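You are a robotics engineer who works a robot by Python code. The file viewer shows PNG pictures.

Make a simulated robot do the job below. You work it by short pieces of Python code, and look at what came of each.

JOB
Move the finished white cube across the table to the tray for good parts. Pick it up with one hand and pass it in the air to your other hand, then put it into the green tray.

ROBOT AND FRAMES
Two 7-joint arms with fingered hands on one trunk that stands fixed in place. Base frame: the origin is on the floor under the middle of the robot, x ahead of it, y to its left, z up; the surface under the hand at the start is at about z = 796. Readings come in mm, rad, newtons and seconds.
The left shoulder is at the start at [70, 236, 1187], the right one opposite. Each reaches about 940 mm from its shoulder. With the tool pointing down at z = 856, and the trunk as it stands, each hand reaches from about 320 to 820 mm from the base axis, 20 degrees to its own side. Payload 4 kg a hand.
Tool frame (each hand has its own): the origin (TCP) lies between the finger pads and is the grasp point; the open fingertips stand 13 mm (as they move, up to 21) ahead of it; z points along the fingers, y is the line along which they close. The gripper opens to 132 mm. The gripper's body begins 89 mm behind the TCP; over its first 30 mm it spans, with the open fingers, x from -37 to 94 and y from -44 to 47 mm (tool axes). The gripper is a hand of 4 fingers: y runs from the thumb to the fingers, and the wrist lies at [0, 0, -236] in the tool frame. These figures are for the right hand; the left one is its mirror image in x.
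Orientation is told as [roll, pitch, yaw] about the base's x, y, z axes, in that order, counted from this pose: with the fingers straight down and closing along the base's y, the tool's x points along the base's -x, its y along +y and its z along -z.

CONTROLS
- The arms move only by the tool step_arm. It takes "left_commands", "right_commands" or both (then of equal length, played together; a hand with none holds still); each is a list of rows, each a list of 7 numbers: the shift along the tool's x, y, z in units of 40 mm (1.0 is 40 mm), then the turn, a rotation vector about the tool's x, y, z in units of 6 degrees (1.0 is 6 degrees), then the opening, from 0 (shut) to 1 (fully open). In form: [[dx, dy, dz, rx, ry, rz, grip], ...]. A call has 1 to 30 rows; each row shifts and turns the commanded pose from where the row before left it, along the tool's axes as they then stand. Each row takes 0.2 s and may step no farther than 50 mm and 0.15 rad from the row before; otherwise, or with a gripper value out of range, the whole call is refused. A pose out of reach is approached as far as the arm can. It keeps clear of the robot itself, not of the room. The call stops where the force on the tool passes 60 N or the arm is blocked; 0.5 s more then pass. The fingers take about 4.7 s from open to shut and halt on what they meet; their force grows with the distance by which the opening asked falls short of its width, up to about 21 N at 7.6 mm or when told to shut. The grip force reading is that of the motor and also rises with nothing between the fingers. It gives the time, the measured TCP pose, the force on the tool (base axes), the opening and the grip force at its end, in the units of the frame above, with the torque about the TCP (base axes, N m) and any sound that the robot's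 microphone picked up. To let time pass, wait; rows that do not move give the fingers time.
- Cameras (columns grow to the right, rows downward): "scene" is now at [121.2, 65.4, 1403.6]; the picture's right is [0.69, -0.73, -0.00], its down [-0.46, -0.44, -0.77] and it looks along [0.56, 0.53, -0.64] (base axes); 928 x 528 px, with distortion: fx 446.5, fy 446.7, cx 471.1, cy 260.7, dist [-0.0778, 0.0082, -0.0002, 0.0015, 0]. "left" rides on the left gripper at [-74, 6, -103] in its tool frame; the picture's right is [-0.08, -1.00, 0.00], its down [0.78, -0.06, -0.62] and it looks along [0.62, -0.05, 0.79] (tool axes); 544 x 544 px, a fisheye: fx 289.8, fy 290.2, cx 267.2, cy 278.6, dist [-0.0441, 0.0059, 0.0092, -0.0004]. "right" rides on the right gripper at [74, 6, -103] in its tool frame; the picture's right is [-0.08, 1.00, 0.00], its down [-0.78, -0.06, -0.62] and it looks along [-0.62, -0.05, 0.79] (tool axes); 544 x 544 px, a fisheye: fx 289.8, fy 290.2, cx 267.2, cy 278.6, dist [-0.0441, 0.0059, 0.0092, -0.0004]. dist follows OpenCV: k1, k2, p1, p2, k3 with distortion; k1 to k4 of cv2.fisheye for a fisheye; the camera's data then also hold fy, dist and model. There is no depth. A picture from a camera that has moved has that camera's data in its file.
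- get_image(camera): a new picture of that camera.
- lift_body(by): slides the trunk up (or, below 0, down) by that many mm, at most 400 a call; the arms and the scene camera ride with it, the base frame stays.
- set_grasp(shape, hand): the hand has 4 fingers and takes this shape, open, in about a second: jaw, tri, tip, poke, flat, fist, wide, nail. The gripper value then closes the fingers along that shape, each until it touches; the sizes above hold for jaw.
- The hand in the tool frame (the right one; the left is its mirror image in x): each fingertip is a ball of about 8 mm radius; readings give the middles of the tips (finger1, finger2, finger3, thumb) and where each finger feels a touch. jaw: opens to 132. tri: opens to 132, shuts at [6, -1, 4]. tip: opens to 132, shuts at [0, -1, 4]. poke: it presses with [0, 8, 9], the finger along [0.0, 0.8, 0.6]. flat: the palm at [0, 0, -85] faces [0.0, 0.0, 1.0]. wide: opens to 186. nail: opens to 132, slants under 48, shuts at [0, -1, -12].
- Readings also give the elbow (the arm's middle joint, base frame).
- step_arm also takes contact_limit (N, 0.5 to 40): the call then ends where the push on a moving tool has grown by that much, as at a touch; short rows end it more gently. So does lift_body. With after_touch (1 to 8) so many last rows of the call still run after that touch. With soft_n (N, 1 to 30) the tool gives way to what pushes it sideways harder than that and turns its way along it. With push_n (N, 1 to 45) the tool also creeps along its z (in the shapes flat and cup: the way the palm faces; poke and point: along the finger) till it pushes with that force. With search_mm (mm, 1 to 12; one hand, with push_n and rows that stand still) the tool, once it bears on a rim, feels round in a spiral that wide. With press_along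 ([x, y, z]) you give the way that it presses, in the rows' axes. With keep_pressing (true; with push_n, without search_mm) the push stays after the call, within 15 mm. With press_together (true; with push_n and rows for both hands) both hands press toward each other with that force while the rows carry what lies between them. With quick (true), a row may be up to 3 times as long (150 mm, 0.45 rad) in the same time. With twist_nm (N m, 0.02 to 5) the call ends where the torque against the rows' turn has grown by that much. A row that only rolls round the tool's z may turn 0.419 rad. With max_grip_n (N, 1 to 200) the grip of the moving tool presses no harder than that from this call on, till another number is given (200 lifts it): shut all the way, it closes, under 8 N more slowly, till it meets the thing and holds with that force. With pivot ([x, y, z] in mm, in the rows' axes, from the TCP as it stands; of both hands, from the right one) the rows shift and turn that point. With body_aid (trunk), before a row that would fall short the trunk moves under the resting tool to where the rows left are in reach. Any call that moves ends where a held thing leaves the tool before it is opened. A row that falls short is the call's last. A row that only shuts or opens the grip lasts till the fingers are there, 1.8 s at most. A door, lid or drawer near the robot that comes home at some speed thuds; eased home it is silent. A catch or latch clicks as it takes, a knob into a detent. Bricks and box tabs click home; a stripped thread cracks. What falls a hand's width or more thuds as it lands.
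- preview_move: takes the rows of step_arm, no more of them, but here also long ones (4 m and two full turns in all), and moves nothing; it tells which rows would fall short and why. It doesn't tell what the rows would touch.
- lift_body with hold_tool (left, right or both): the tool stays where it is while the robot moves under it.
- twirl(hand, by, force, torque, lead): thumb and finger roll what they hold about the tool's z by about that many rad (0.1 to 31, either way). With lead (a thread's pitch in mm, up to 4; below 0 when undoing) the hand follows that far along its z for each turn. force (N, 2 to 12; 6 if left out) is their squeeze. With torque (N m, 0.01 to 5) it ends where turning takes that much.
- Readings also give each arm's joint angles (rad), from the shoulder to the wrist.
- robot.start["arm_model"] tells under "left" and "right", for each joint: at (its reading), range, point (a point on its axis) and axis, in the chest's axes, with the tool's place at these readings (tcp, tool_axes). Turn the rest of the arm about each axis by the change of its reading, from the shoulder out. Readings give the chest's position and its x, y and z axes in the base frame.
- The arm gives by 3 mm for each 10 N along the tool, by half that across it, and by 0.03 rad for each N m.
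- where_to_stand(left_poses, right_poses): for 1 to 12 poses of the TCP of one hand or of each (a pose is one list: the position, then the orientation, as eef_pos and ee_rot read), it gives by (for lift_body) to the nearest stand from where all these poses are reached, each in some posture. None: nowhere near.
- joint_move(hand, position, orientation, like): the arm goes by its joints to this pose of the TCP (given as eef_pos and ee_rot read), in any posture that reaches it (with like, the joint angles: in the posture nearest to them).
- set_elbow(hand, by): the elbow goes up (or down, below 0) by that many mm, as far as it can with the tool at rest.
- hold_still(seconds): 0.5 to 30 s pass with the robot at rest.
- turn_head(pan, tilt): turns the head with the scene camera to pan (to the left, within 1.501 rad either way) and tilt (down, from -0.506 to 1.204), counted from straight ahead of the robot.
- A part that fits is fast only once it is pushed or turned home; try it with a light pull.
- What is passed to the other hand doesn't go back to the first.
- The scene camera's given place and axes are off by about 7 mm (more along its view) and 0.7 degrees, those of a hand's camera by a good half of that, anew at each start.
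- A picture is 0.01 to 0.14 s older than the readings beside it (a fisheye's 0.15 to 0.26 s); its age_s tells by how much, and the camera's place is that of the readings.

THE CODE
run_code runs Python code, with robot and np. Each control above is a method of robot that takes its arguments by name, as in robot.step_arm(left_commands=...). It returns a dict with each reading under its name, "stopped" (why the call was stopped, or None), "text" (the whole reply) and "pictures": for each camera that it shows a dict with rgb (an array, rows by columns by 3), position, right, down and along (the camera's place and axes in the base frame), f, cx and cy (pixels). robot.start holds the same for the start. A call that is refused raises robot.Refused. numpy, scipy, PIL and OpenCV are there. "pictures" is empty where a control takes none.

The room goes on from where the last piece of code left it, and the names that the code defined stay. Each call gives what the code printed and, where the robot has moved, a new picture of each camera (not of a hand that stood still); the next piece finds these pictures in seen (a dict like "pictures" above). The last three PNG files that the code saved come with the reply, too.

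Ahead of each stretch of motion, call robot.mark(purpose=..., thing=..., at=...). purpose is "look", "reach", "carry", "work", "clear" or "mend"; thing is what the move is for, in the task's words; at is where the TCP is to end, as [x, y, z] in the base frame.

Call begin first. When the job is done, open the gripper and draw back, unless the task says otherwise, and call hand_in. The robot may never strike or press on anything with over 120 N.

Request:
begin()

```text
The code runs in /workdir/runs/start0.
clock: 0.0
left_eef_pos: [399.2, 460.5, 1168.4]
left_ee_rot: [-0.003, -0.001, 0.001]
left_contact_force: [-0.3, 0.1, 0.0]
left_torque: [0.0, 0.0, 0.05]
left_grip_width: 131.9
left_finger_force: 0.1
left_shape: jaw
left_fingertips: [[-22.7, 74.1, 4.7], [0.1, 74.0, 5.2], [22.4, 74.1, 4.8], [-0.2, -76.1, 4.2]]
left_joint angles: [0.042, 2.56, 0.002, 1.847, -1.241, 0.951, -2.714]
left_elbow: [85.9, 425.6, 1480.8]
right_eef_pos: [592.8, 35.7, 1079.6]
right_ee_rot: [-0.002, 0.002, 0.003]
right_contact_force: [0.7, -0.4, -0.8]
right_torque: [0.02, -0.04, -0.01]
right_grip_width: 131.6
right_finger_force: 0.1
right_shape: jaw
right_fingertips: [[24.0, 74.3, 5.6], [-0.3, 73.3, 4.2], [-23.1, 74.1, 4.8], [-0.4, -74.9, 4.3]]
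right_joint angles: [2.182, -0.169, -2.077, 0.963, -1.461, 0.829, 1.019]
right_elbow: [353.5, -151.5, 1367.3]
trunk travel left (down, up): [-667.0, 273.0]
chest position: [3.5, 1.4, 1187.6]
chest axes: [[1.0, 0.0004, -0.0031], [-0.0004, 1.0, -0.0018], [0.0031, 0.0018, 1.0]]
head pan, tilt: [0.754, 0.686]
at 0 s; pictures: scene, right, left
```

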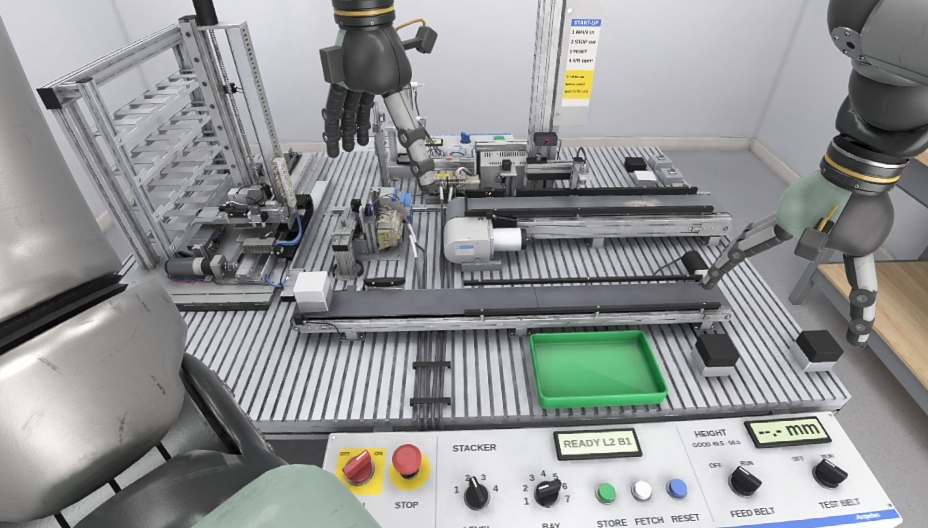

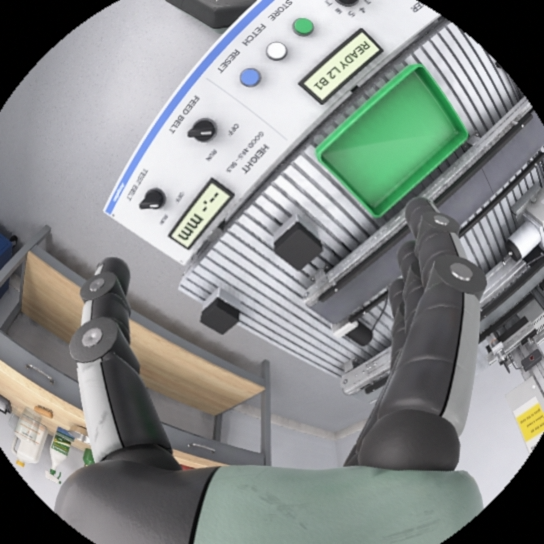

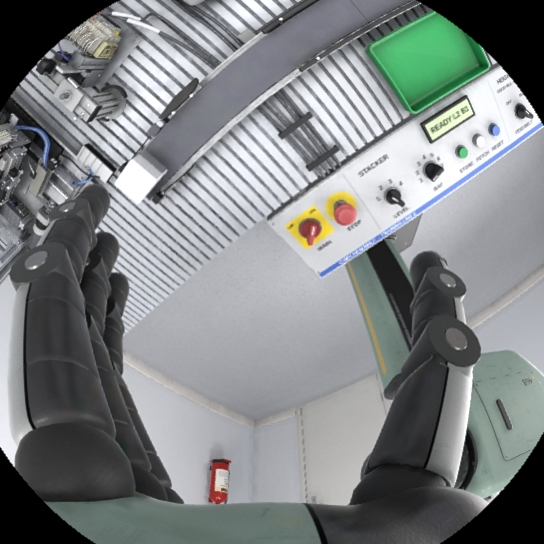

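```python
import cv2, json
from PIL import Image
S=robot.start
print(S.keys())
for k,v in S['pictures'].items():
    print(k,{a:b for a,b in v.items() if a!='rgb'})
print(S['arm_model'])
P0=S['pictures']
def crop(p,x0,y0,x1,y1,s,name):
    im=Image.fromarray(np.asarray(p['rgb']).astype(np.uint8)).crop((x0,y0,x1,y1)).resize(((x1-x0)*s,(y1-y0)*s),Image.BICUBIC)
    im.save(name)
crop(P0['scene'],260,240,380,350,8,'a.png')
crop(P0['left'],90,120,210,240,8,'b.png')
crop(P0['scene'],0,0,928,528,2,'c.png')
```

```text
dict_keys(['stopped', 'text', 'clock', 'left_eef_pos', 'left_ee_rot', 'left_contact_force', 'left_torque', 'left_grip_width', 'left_finger_force', 'left_shape', 'left_fingertips', 'left_joint angles', 'left_elbow', 'right_eef_pos', 'right_ee_rot', 'right_contact_force', 'right_torque', 'right_grip_width', 'right_finger_force', 'right_shape', 'right_fingertips', 'right_joint angles', 'right_elbow', 'trunk travel left (down, up)', 'chest position', 'chest axes', 'head pan, tilt', 'pictures', 'arm_model'])
scene {'position': array([ 121.2,   65.4, 1403.6]), 'right': array([ 0.6852, -0.7284, -0.0008]), 'down': array([-0.4637, -0.4354, -0.7716]), 'along': array([ 0.5617,  0.5291, -0.6361]), 'f': 446.5, 'cx': 471.1, 'cy': 260.7, 'fy': 446.7, 'dist': array([-0.0778,  0.0082, -0.0002,  0.0015,  0.    ]), 'model': 'radial', 'age_s': 0.028}
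right {'position': array([ 517.1,   42.1, 1183.3]), 'right': array([ 0.0789,  0.9969, -0.0028]), 'down': array([ 0.7862, -0.0604,  0.615 ]), 'along': array([ 0.6129, -0.0507, -0.7885]), 'f': 289.8, 'cx': 267.2, 'cy': 278.6, 'fy': 290.2, 'dist': array([-0.0441,  0.0059,  0.0092, -0.0004]), 'model': 'fisheye', 'age_s': 0.239}
left {'position': array([ 473.7,  466.7, 1270.9]), 'right': array([ 0.0793, -0.9969,  0.0015]), 'down': array([-0.7837, -0.0614,  0.6181]), 'along': array([-0.616 , -0.0502, -0.7861]), 'f': 289.8, 'cx': 267.2, 'cy': 278.6, 'fy': 290.2, 'dist': array([-0.0441,  0.0059,  0.0092, -0.0004]), 'model': 'fisheye', 'age_s': 0.225}
{'left': {'at': [0.04241, 2.5597, 0.00227, 1.84673, -1.24128, 0.95173, -2.71416], 'range': [[-1.15192, 2.96706], [-0.40143, 2.56563], [-2.56563, 2.56563], [0.03491, 2.51327], [-1.46608, 1.46608], [-2.00713, 2.00713], [-3.00197, 3.00197]], 'point': [[66.3, 160.1, 0.8], [66.3, 233.3, 0.9], [62.4, 290.5, 88.0], [84.5, 423.7, 292.6], [364.0, 397.8, 267.1], [390.7, 456.1, 221.8], [391.0, 456.2, 166.8]], 'axis': [[0.0, -1.0, -0.0018], [0.999, -0.0001, 0.0455], [0.038, -0.548, -0.8356], [0.0273, 0.8364, -0.5474], [-0.2355, -0.5268, -0.8167], [-0.9104, 0.4137, -0.0043], [-0.0056, -0.0019, 1.0]], 'slides': [False, False, False, False, False, False, False], 'tcp': [392.0, 456.6, -14.5], 'tool_axes': [[-1.0, -0.0008, -0.0056], [-0.0009, 1.0, 0.0019], [0.0056, 0.0019, -1.0]]}, 'right': {'at': [2.18166, -0.1686, -2.07659, 0.96412, -1.46049, 0.82973, 1.01892], 'range': [[-1.15192, 2.96706], [-0.40143, 2.56563], [-2.56563, 2.56563], [0.03491, 2.51327], [-1.46608, 1.46608], [-2.00713, 2.00713], [-3.00197, 3.00197]], 'point': [[66.3, -164.4, 0.2], [66.3, -237.7, 0.1], [150.3, -220.3, 59.3], [351.2, -152.6, 182.4], [534.5, 61.6, 186.1], [584.1, 31.3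, 133.3], [584.4, 31.5, 78.3]], 'axis': [[0.0, -1.0, -0.0018], [0.576, 0.0015, -0.8174], [0.8058, 0.1668, 0.5682], [-0.5704, 0.4765, 0.6691], [0.5713, -0.3552, 0.7399], [0.5238, 0.8519, 0.0045], [0.0051, 0.0022, -1.0]], 'slides': [False, False, False, False, False, False, False], 'tcp': [585.3, 31.9, -103.0], 'tool_axes': [[-1.0, -0.0005, -0.0051], [-0.0005, 1.0, 0.0022], [0.0051, 0.0022, -1.0]]}}
at 0 s; pictures: a.png, b.png, c.png
```

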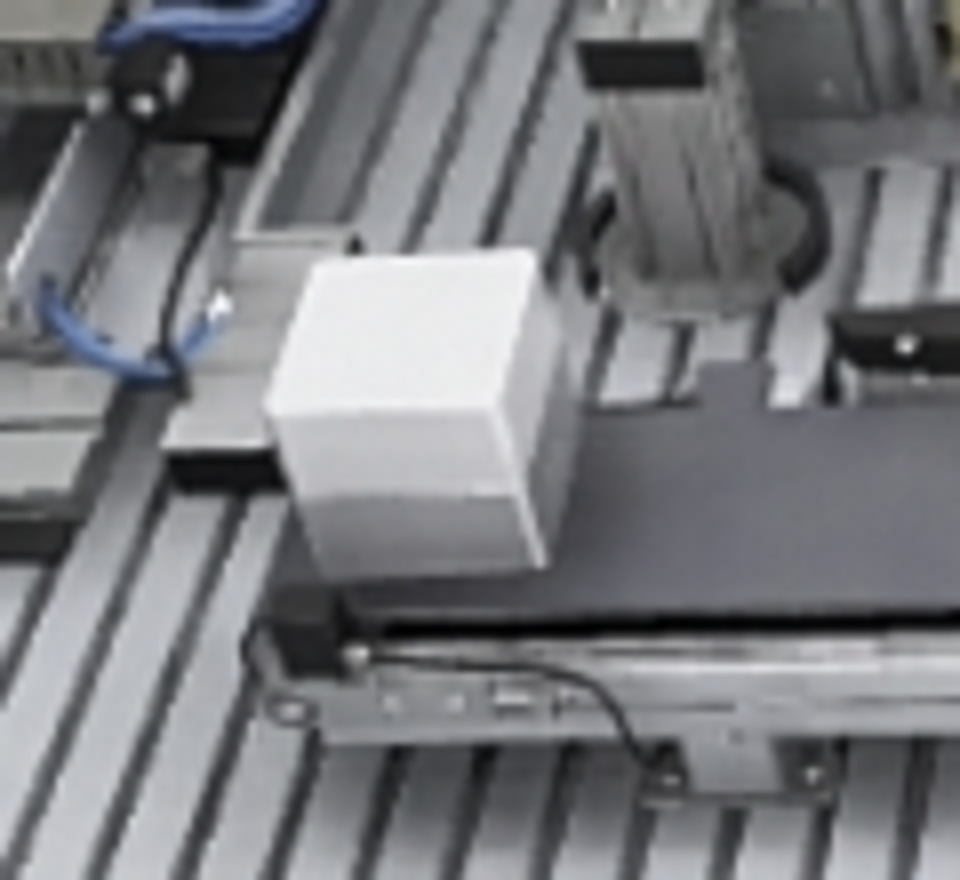

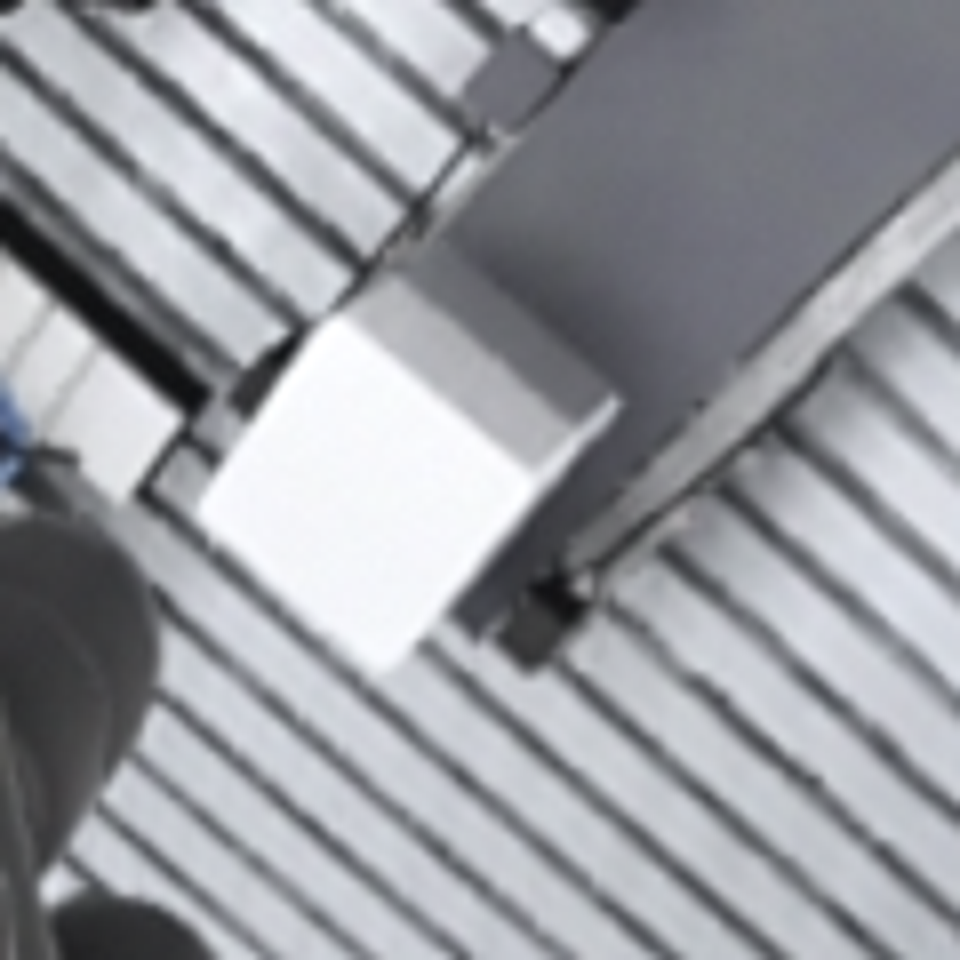

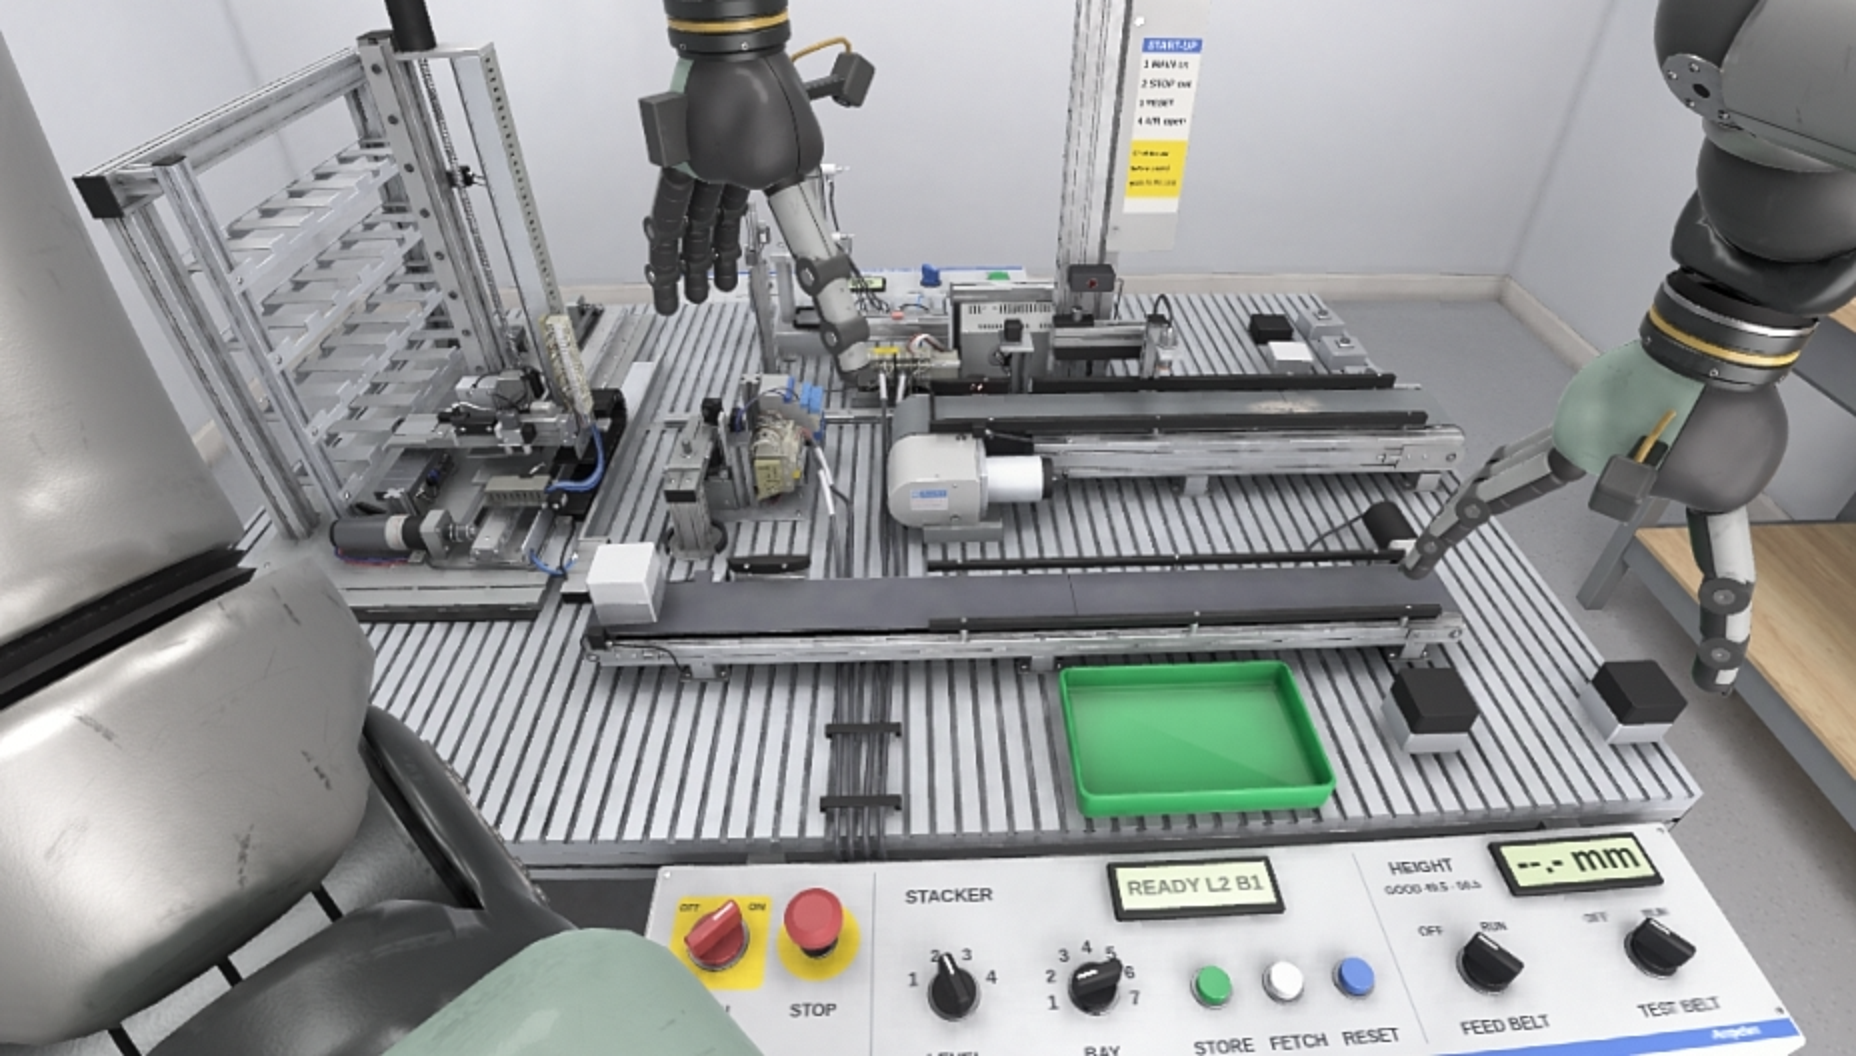

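```python
from scipy.spatial.transform import Rotation as Rot
from scipy.optimize import least_squares
np.set_printoptions(precision=3,suppress=True,linewidth=160)
def KK(p): return np.array([[p['f'],0,p['cx']],[0,p['fy'],p['cy']],[0,0,1.]])
def RC(p): return np.array([p['right'],p['down'],p['along']]).T
def ray(p,u,v):
    pt=np.array([[[u,v]]],float)
    if p['model']=='fisheye': n=cv2.fisheye.undistortPoints(pt,KK(p),np.array(p['dist']))[0,0]
    else: n=cv2.undistortPoints(pt,KK(p),np.array(p['dist']))[0,0]
    d=RC(p)@np.array([n[0],n[1],1]); return np.array(p['position']),d/np.linalg.norm(d)
def proj(p,X):
    X=np.atleast_2d(X).astype(float); c=(X-p['position'])@RC(p)
    if p['model']=='fisheye':
        r=np.hypot(c[:,0],c[:,1]); th=np.arctan2(r,c[:,2]); k=p['dist']
        td=th*(1+k[0]*th**2+k[1]*th**4+k[2]*th**6+k[3]*th**8)
        return np.c_[p['cx']+p['f']*td*c[:,0]/r,p['cy']+p['fy']*td*c[:,1]/r]
    return cv2.projectPoints(c,np.zeros(3),np.zeros(3),KK(p),np.array(p['dist']))[0][:,0]
def tri(*rs):
    A=np.zeros((3,3));b=np.zeros(3)
    for o,d in rs:
        M=np.eye(3)-np.outer(d,d);A+=M;b+=M@o
    X=np.linalg.solve(A,b)
    return X,[round(float(np.linalg.norm(np.cross(X-o,d))),1) for o,d in rs]
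def onz(r,z): o,d=r; return o+d*(z-o[2])/d[2]
def uc(x0,y0,s,u,v): return (x0+u/s-0.5,y0+v/s-0.5)
sc=[(318,258),(532,250),(497,408),(268,412),(545,566)]
lf=[(197,515),(338,312),(533,478),(380,678),(620,398)]
C=[]
for a,b in zip(sc,lf):
    X,e=tri(ray(P0['scene'],*uc(260,240,8,*a)),ray(P0['left'],*uc(90,120,8,*b)));C.append(X);print(X,e)
C=np.array(C)
for i in range(4):
    d=C[(i+1)%4]-C[i];print(np.linalg.norm(d),np.degrees(np.arctan2(d[1],d[0])))
print(C[:4].mean(0))
crop(P0['scene'],510,310,690,430,6,'a.png')
crop(P0['right'],300,50,480,230,6,'b.png')
crop(P0['left'],0,0,272,272,4,'c.png')
```

```text
[340.048 684.083 897.234] [1.1, 1.1]
[376.023 651.804 895.344] [2.9, 2.9]
[342.937 615.181 894.615] [2.1, 2.1]
[306.443 647.546 898.213] [0.3, 0.3]
[343.212 613.897 848.13 ] [2.6, 2.6]
48.37020595200339 -41.899756018203796
49.360464783319436 -132.09423571905916
48.9114575116749 138.4317168360953
49.65043914961274 47.39337983503069
[341.363 649.653 896.351]
at 0 s; pictures: a.png, b.png, c.png
```

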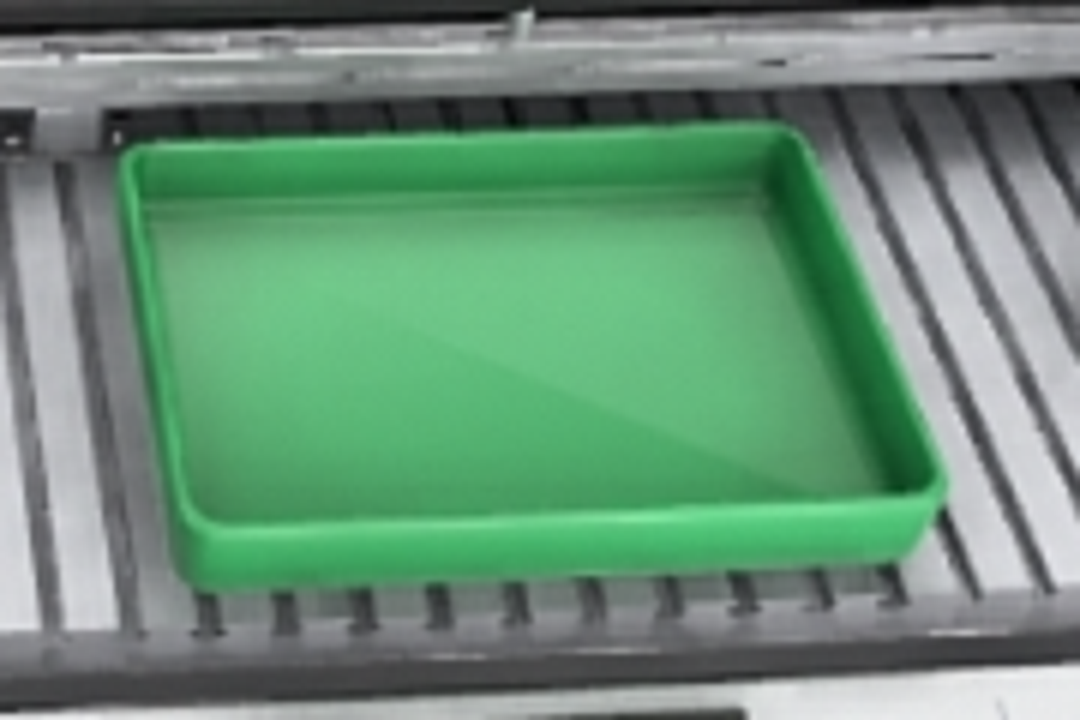

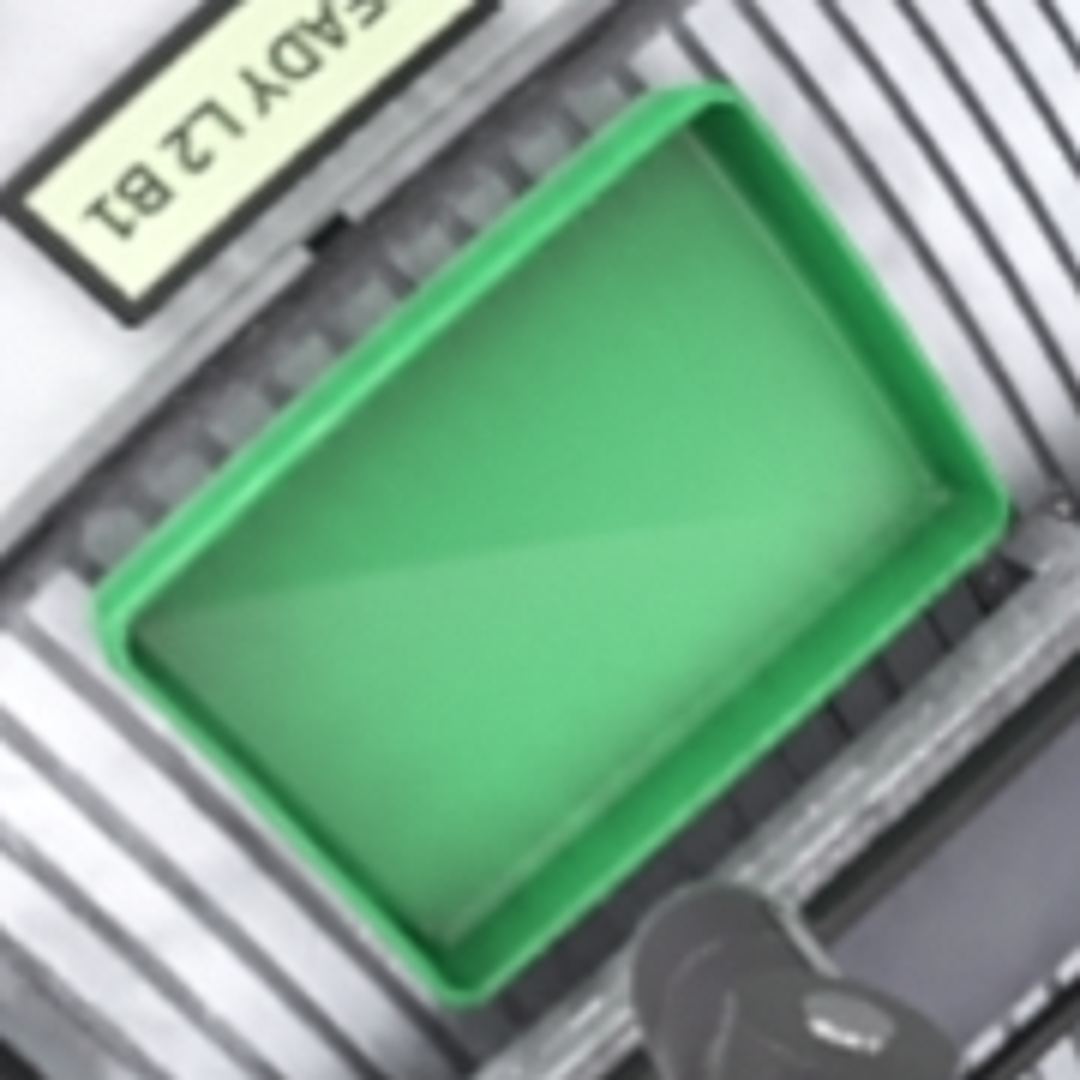

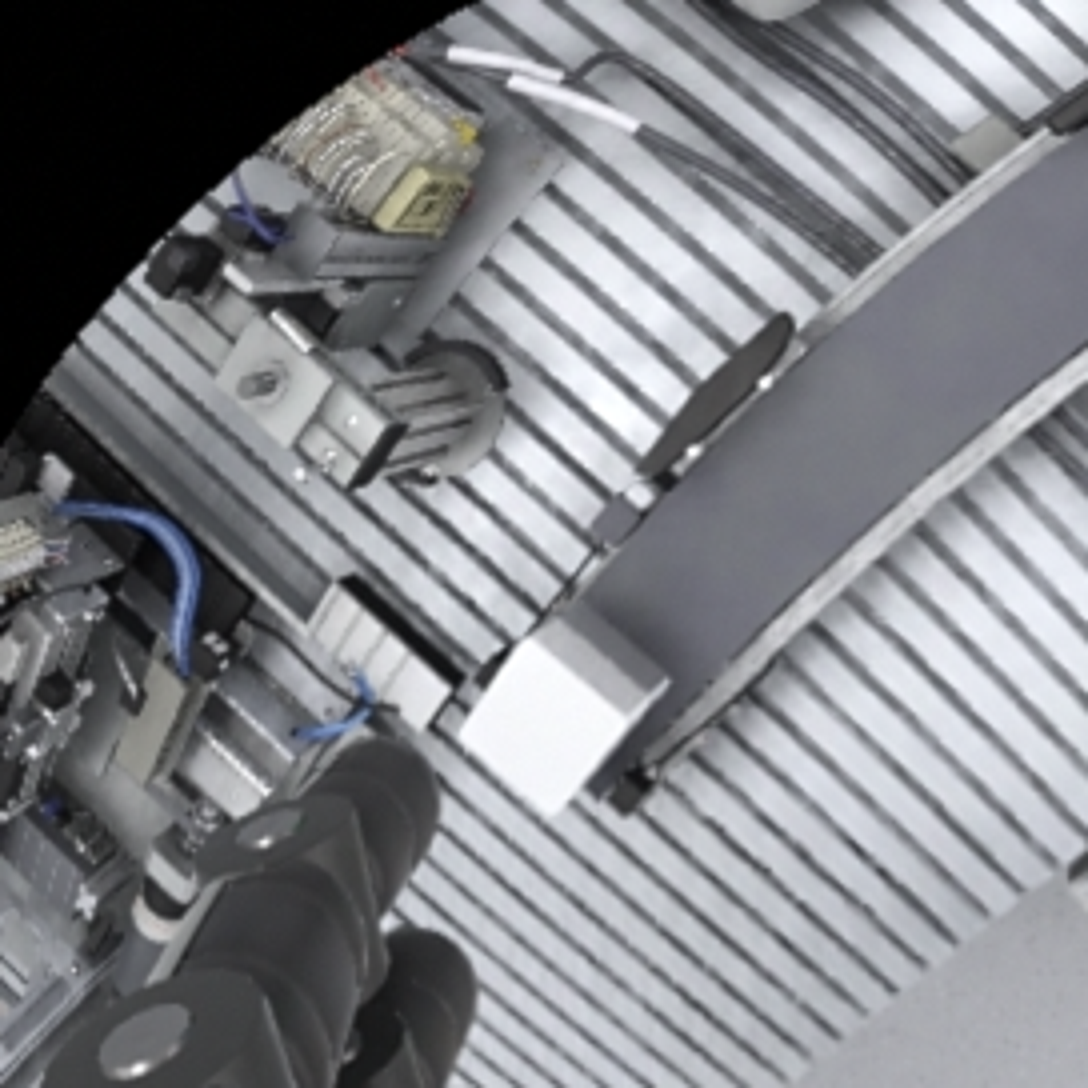

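```python
sc=[(128,150),(795,127),(942,492),(198,528)]
rt=[(1005,515),(462,1000),(112,655),(720,92)]
T=[]
for a,b in zip(sc,rt):
    X,e=tri(ray(P0['scene'],*uc(510,310,6,*a)),ray(P0['right'],*uc(300,50,6,*b)));T.append(X);print(X,e)
T=np.array(T)
for i in range(4):
    d=T[(i+1)%4]-T[i];print(np.linalg.norm(d),np.degrees(np.arctan2(d[1],d[0])))
print(T.mean(0))
# floor corners
print(tri(ray(P0['scene'],*uc(510,310,6,765,185)),ray(P0['right'],*uc(300,50,6,450,945))))
# post cap
print('post cap',tri(ray(P0['scene'],*uc(260,240,8,642,65)),ray(P0['left'],*uc(0,0,4,380,455))))
print('sensor',tri(ray(P0['scene'],*uc(260,240,8,305,605)),ray(P0['left'],*uc(90,120,8,530,635))))
print('knob',tri(ray(P0['scene'],*uc(0,0,2,712,405)),ray(P0['left'],*uc(0,0,4,175,265))))
print('blue cable top',tri(ray(P0['scene'],*uc(0,0,2,592,425)),ray(P0['left'],*uc(0,0,4,60,508))))
# ortho views
def ortho(p,z,cx,cy,ang,w,h,s):
    a=np.radians(ang);ex=np.array([np.cos(a),np.sin(a),0]);ey=np.array([-np.sin(a),np.cos(a),0])
    U,V=np.meshgrid((np.arange(w)-w/2)/s,-(np.arange(h)-h/2)/s)
    X=np.array([cx,cy,z])+U.reshape(-1,1)*ex+V.reshape(-1,1)*ey
    uv=proj(p,X).reshape(h,w,2).astype(np.float32)
    return cv2.remap(np.asarray(p['rgb']).astype(np.uint8),uv[...,0],uv[...,1],cv2.INTER_CUBIC)
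Image.fromarray(ortho(P0['scene'],796,550,450,-43,1100,900,0.9)).save('a.png')
crop(P0['scene'],300,0,460,200,5,'b.png')
crop(P0['scene'],680,110,928,360,4,'c.png')
```

```text
[563.577 338.544 812.369] [4.8, 4.8]
[706.974 198.007 808.211] [7.4, 7.4]
[613.831 107.633 814.932] [7.9, 7.9]
[472.012 245.458 818.782] [5.2, 5.2]
200.82483022195882 -44.422872108282206
129.9548783604608 -135.8647991925303
197.79465561998683 135.8183310237968
130.72994091130576 45.472059992180256
[589.099 222.41  813.573]
(array([699.773, 199.436, 788.87 ]), [6.3, 6.3])
post cap (array([449.76 , 729.456, 863.736]), [2.8, 2.8])
sensor (array([296.636, 632.793, 857.729]), [1.6, 1.6])
knob (array([548.929, 808.972, 890.322]), [2.5, 2.5])
blue cable top (array([462.764, 936.326, 849.693]), [1.5, 1.5])
at 0 s; pictures: a.png, b.png, c.png
```

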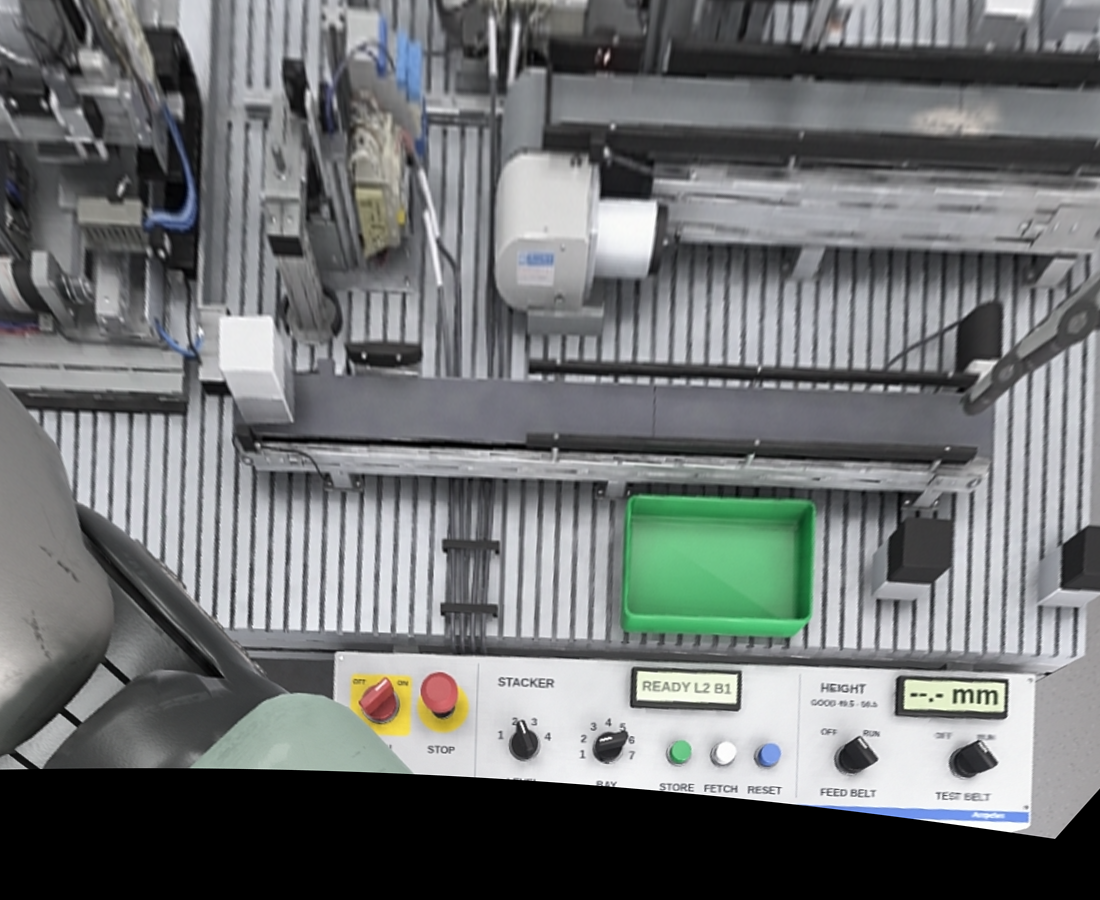

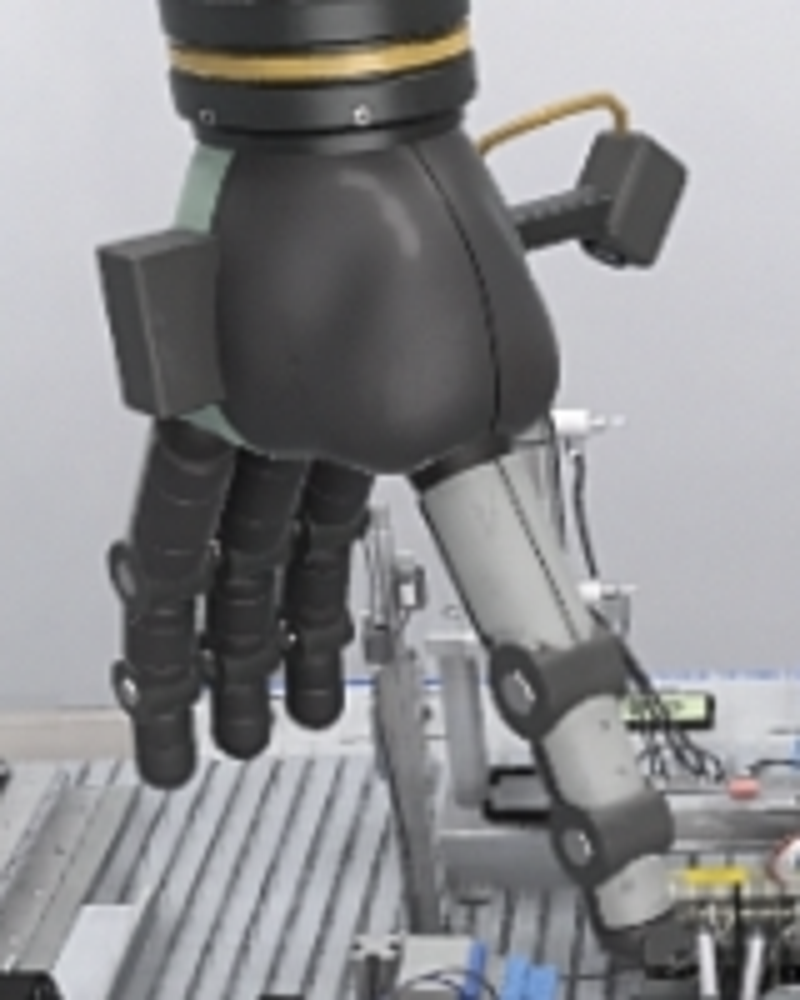

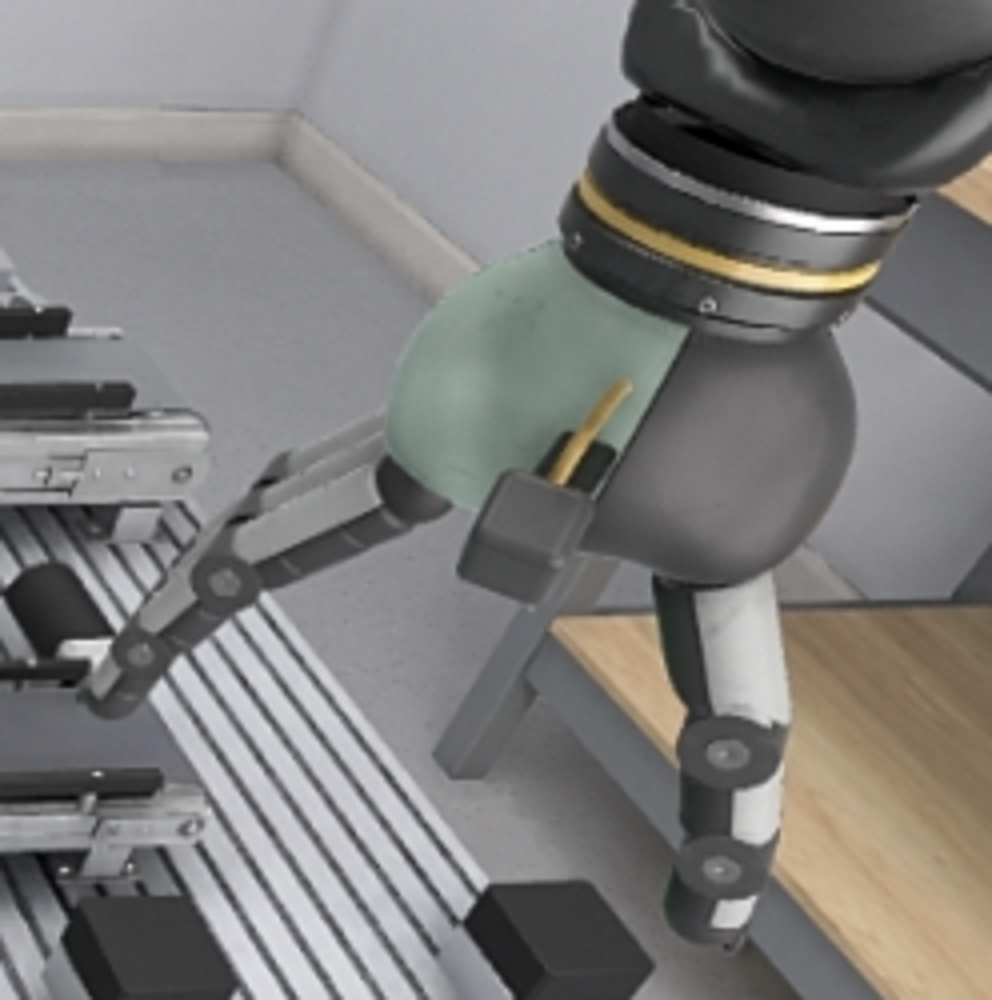

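```python
R0=np.diag([-1.,1,-1])
def Rm(rpy): return Rot.from_euler('xyz',rpy).as_matrix()@R0
def rpy(R): return Rot.from_matrix(R@R0.T).as_euler('xyz')
def totool(S,h,X): return Rm(S[h+'_ee_rot']).T@(X-np.array(S[h+'_eef_pos']))
def fromtool(S,h,x): return np.array(x)@Rm(S[h+'_ee_rot']).T+np.array(S[h+'_eef_pos'])
for n,a,b in [('f pip',(225,585),(461,271)),('f dip',(140,655),(442,221)),('t 1',(728,755),(91,338)),('t 2',(720,870),(97,286))]:
    X,e=tri(ray(P0['scene'],*uc(680,110,4,*a)),ray(P0['right'],*b));print(n,totool(S,'right',X),e)
from PIL import ImageDraw
def overlay(p,pts,box,s,name,lines=[]):
    x0,y0,x1,y1=box
    im=Image.fromarray(np.asarray(p['rgb']).astype(np.uint8)).crop(box).resize(((x1-x0)*s,(y1-y0)*s),Image.BICUBIC)
    d=ImageDraw.Draw(im)
    f=lambda X:(proj(p,X)+0.5-[x0,y0])*s
    if len(pts):
        for u,v in f(np.array(pts)): d.ellipse((u-3,v-3,u+3,v+3),fill=(255,0,0))
    for a,b in lines:
        q=f(np.linspace(a,b,8)); d.line([tuple(x) for x in q],fill=(0,160,255),width=1)
    im.save(name)
def boxl(lo,hi):
    import itertools
    V=np.array(list(itertools.product(*zip(lo,hi))),float)
    return [(V[i],V[j]) for i in range(8) for j in range(i) if (V[i]!=V[j]).sum()==1]
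for h,box,s,nm,sg in [('left',(300,0,460,200),5,'a.png',-1),('right',(680,110,928,360),4,'b.png',1)]:
    L=boxl([-37,-44,-138],[37,47,-89])+boxl([sg*62,-9,-128],[sg*94,21,-92])
    overlay(P0['scene'],fromtool(S,h,S[h+'_fingertips']+[[sg*74,6,-103]]) if isinstance(S[h+'_fingertips'],list) else fromtool(S,h,np.vstack([S[h+'_fingertips'],[sg*74,6,-103]])),box,s,nm,[(fromtool(S,h,a),fromtool(S,h,b)) for a,b in L])
overlay(P0['right'],fromtool(S,'right',S['right_fingertips']),(0,0,544,544),2,'c.png')
```

```text
f pip [ 19.724  71.396 -35.127] [0.5, 0.5]
f dip [21.562 82.036 -3.166] [2.4, 2.4]
t 1 [ 31.577 -41.634 -60.095] [4.5, 4.5]
t 2 [ 25.47  -57.188 -28.478] [6.3, 6.3]
at 0 s; pictures: a.png, b.png, c.png
```

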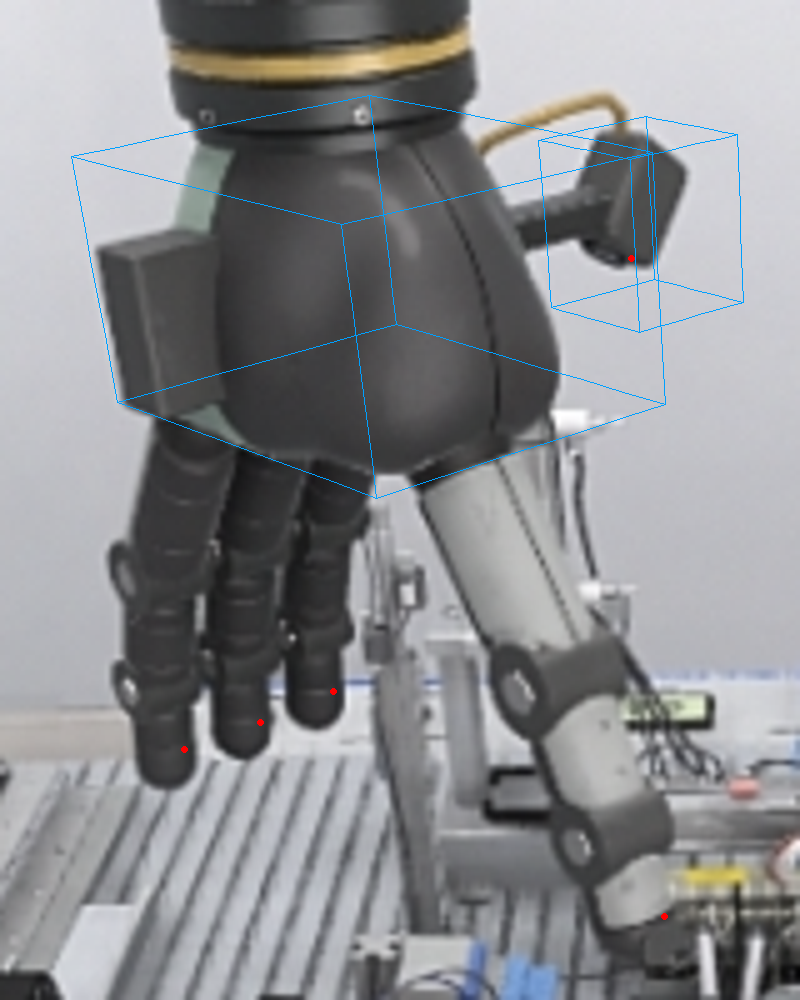

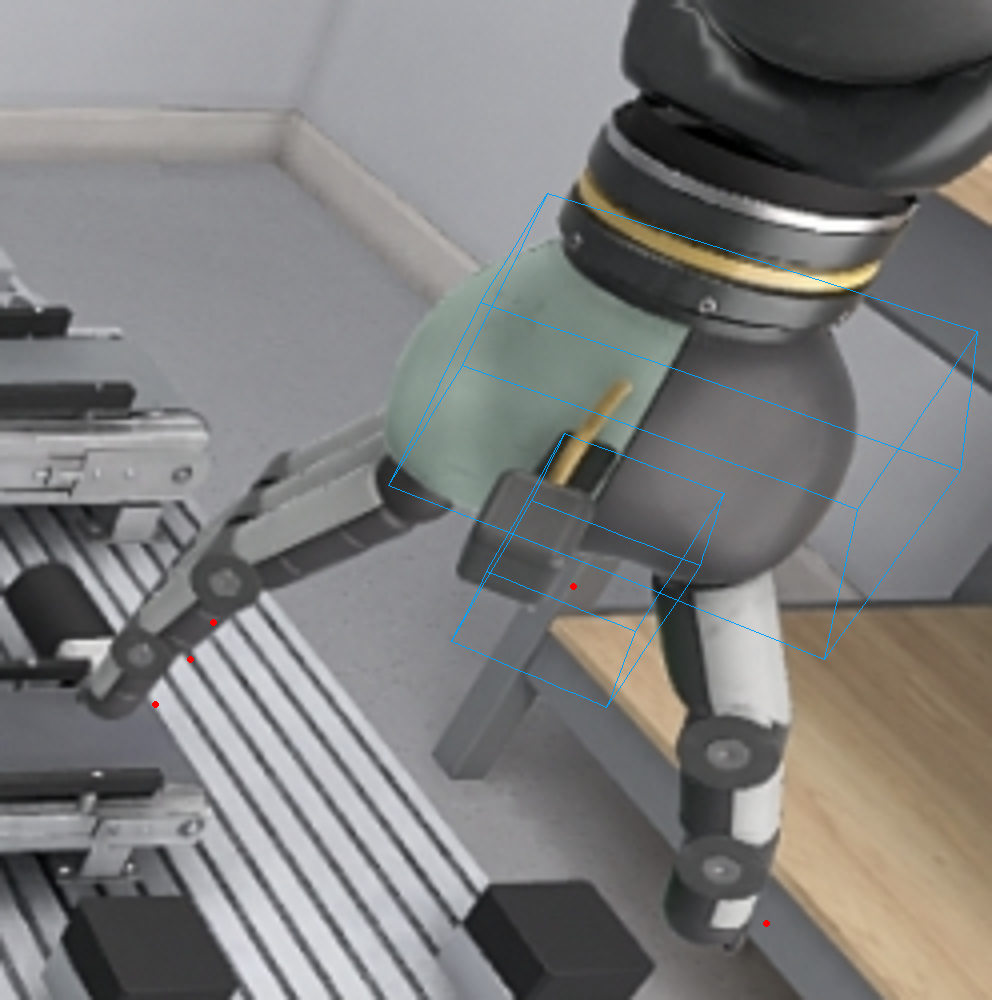

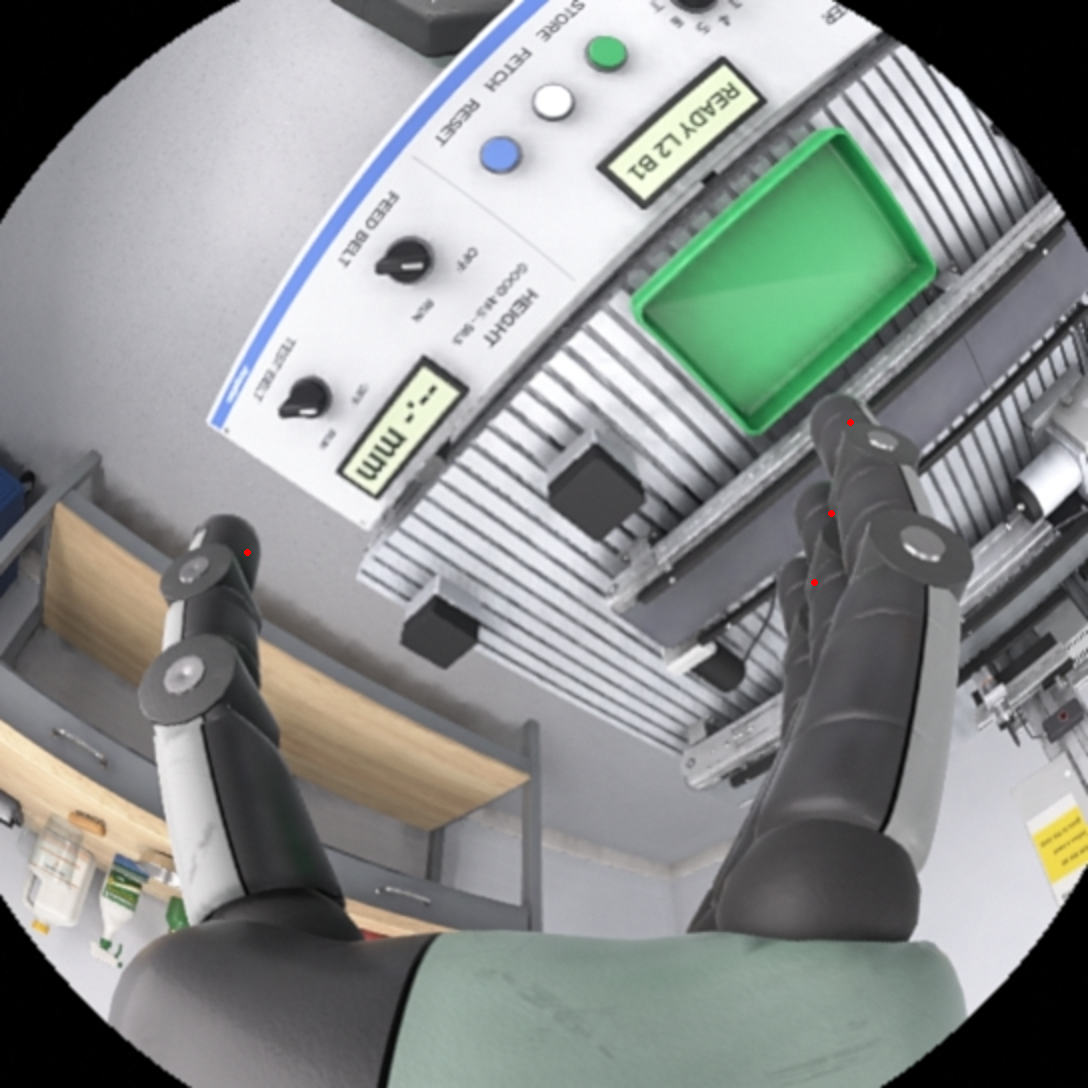

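```python
crop(P0['scene'],320,320,900,528,3,'a.png')
crop(P0['left'],250,0,544,290,4,'b.png')
crop(P0['right'],90,0,400,345,4,'c.png')
```

```text
at 0 s; pictures: a.png, b.png, c.png
```

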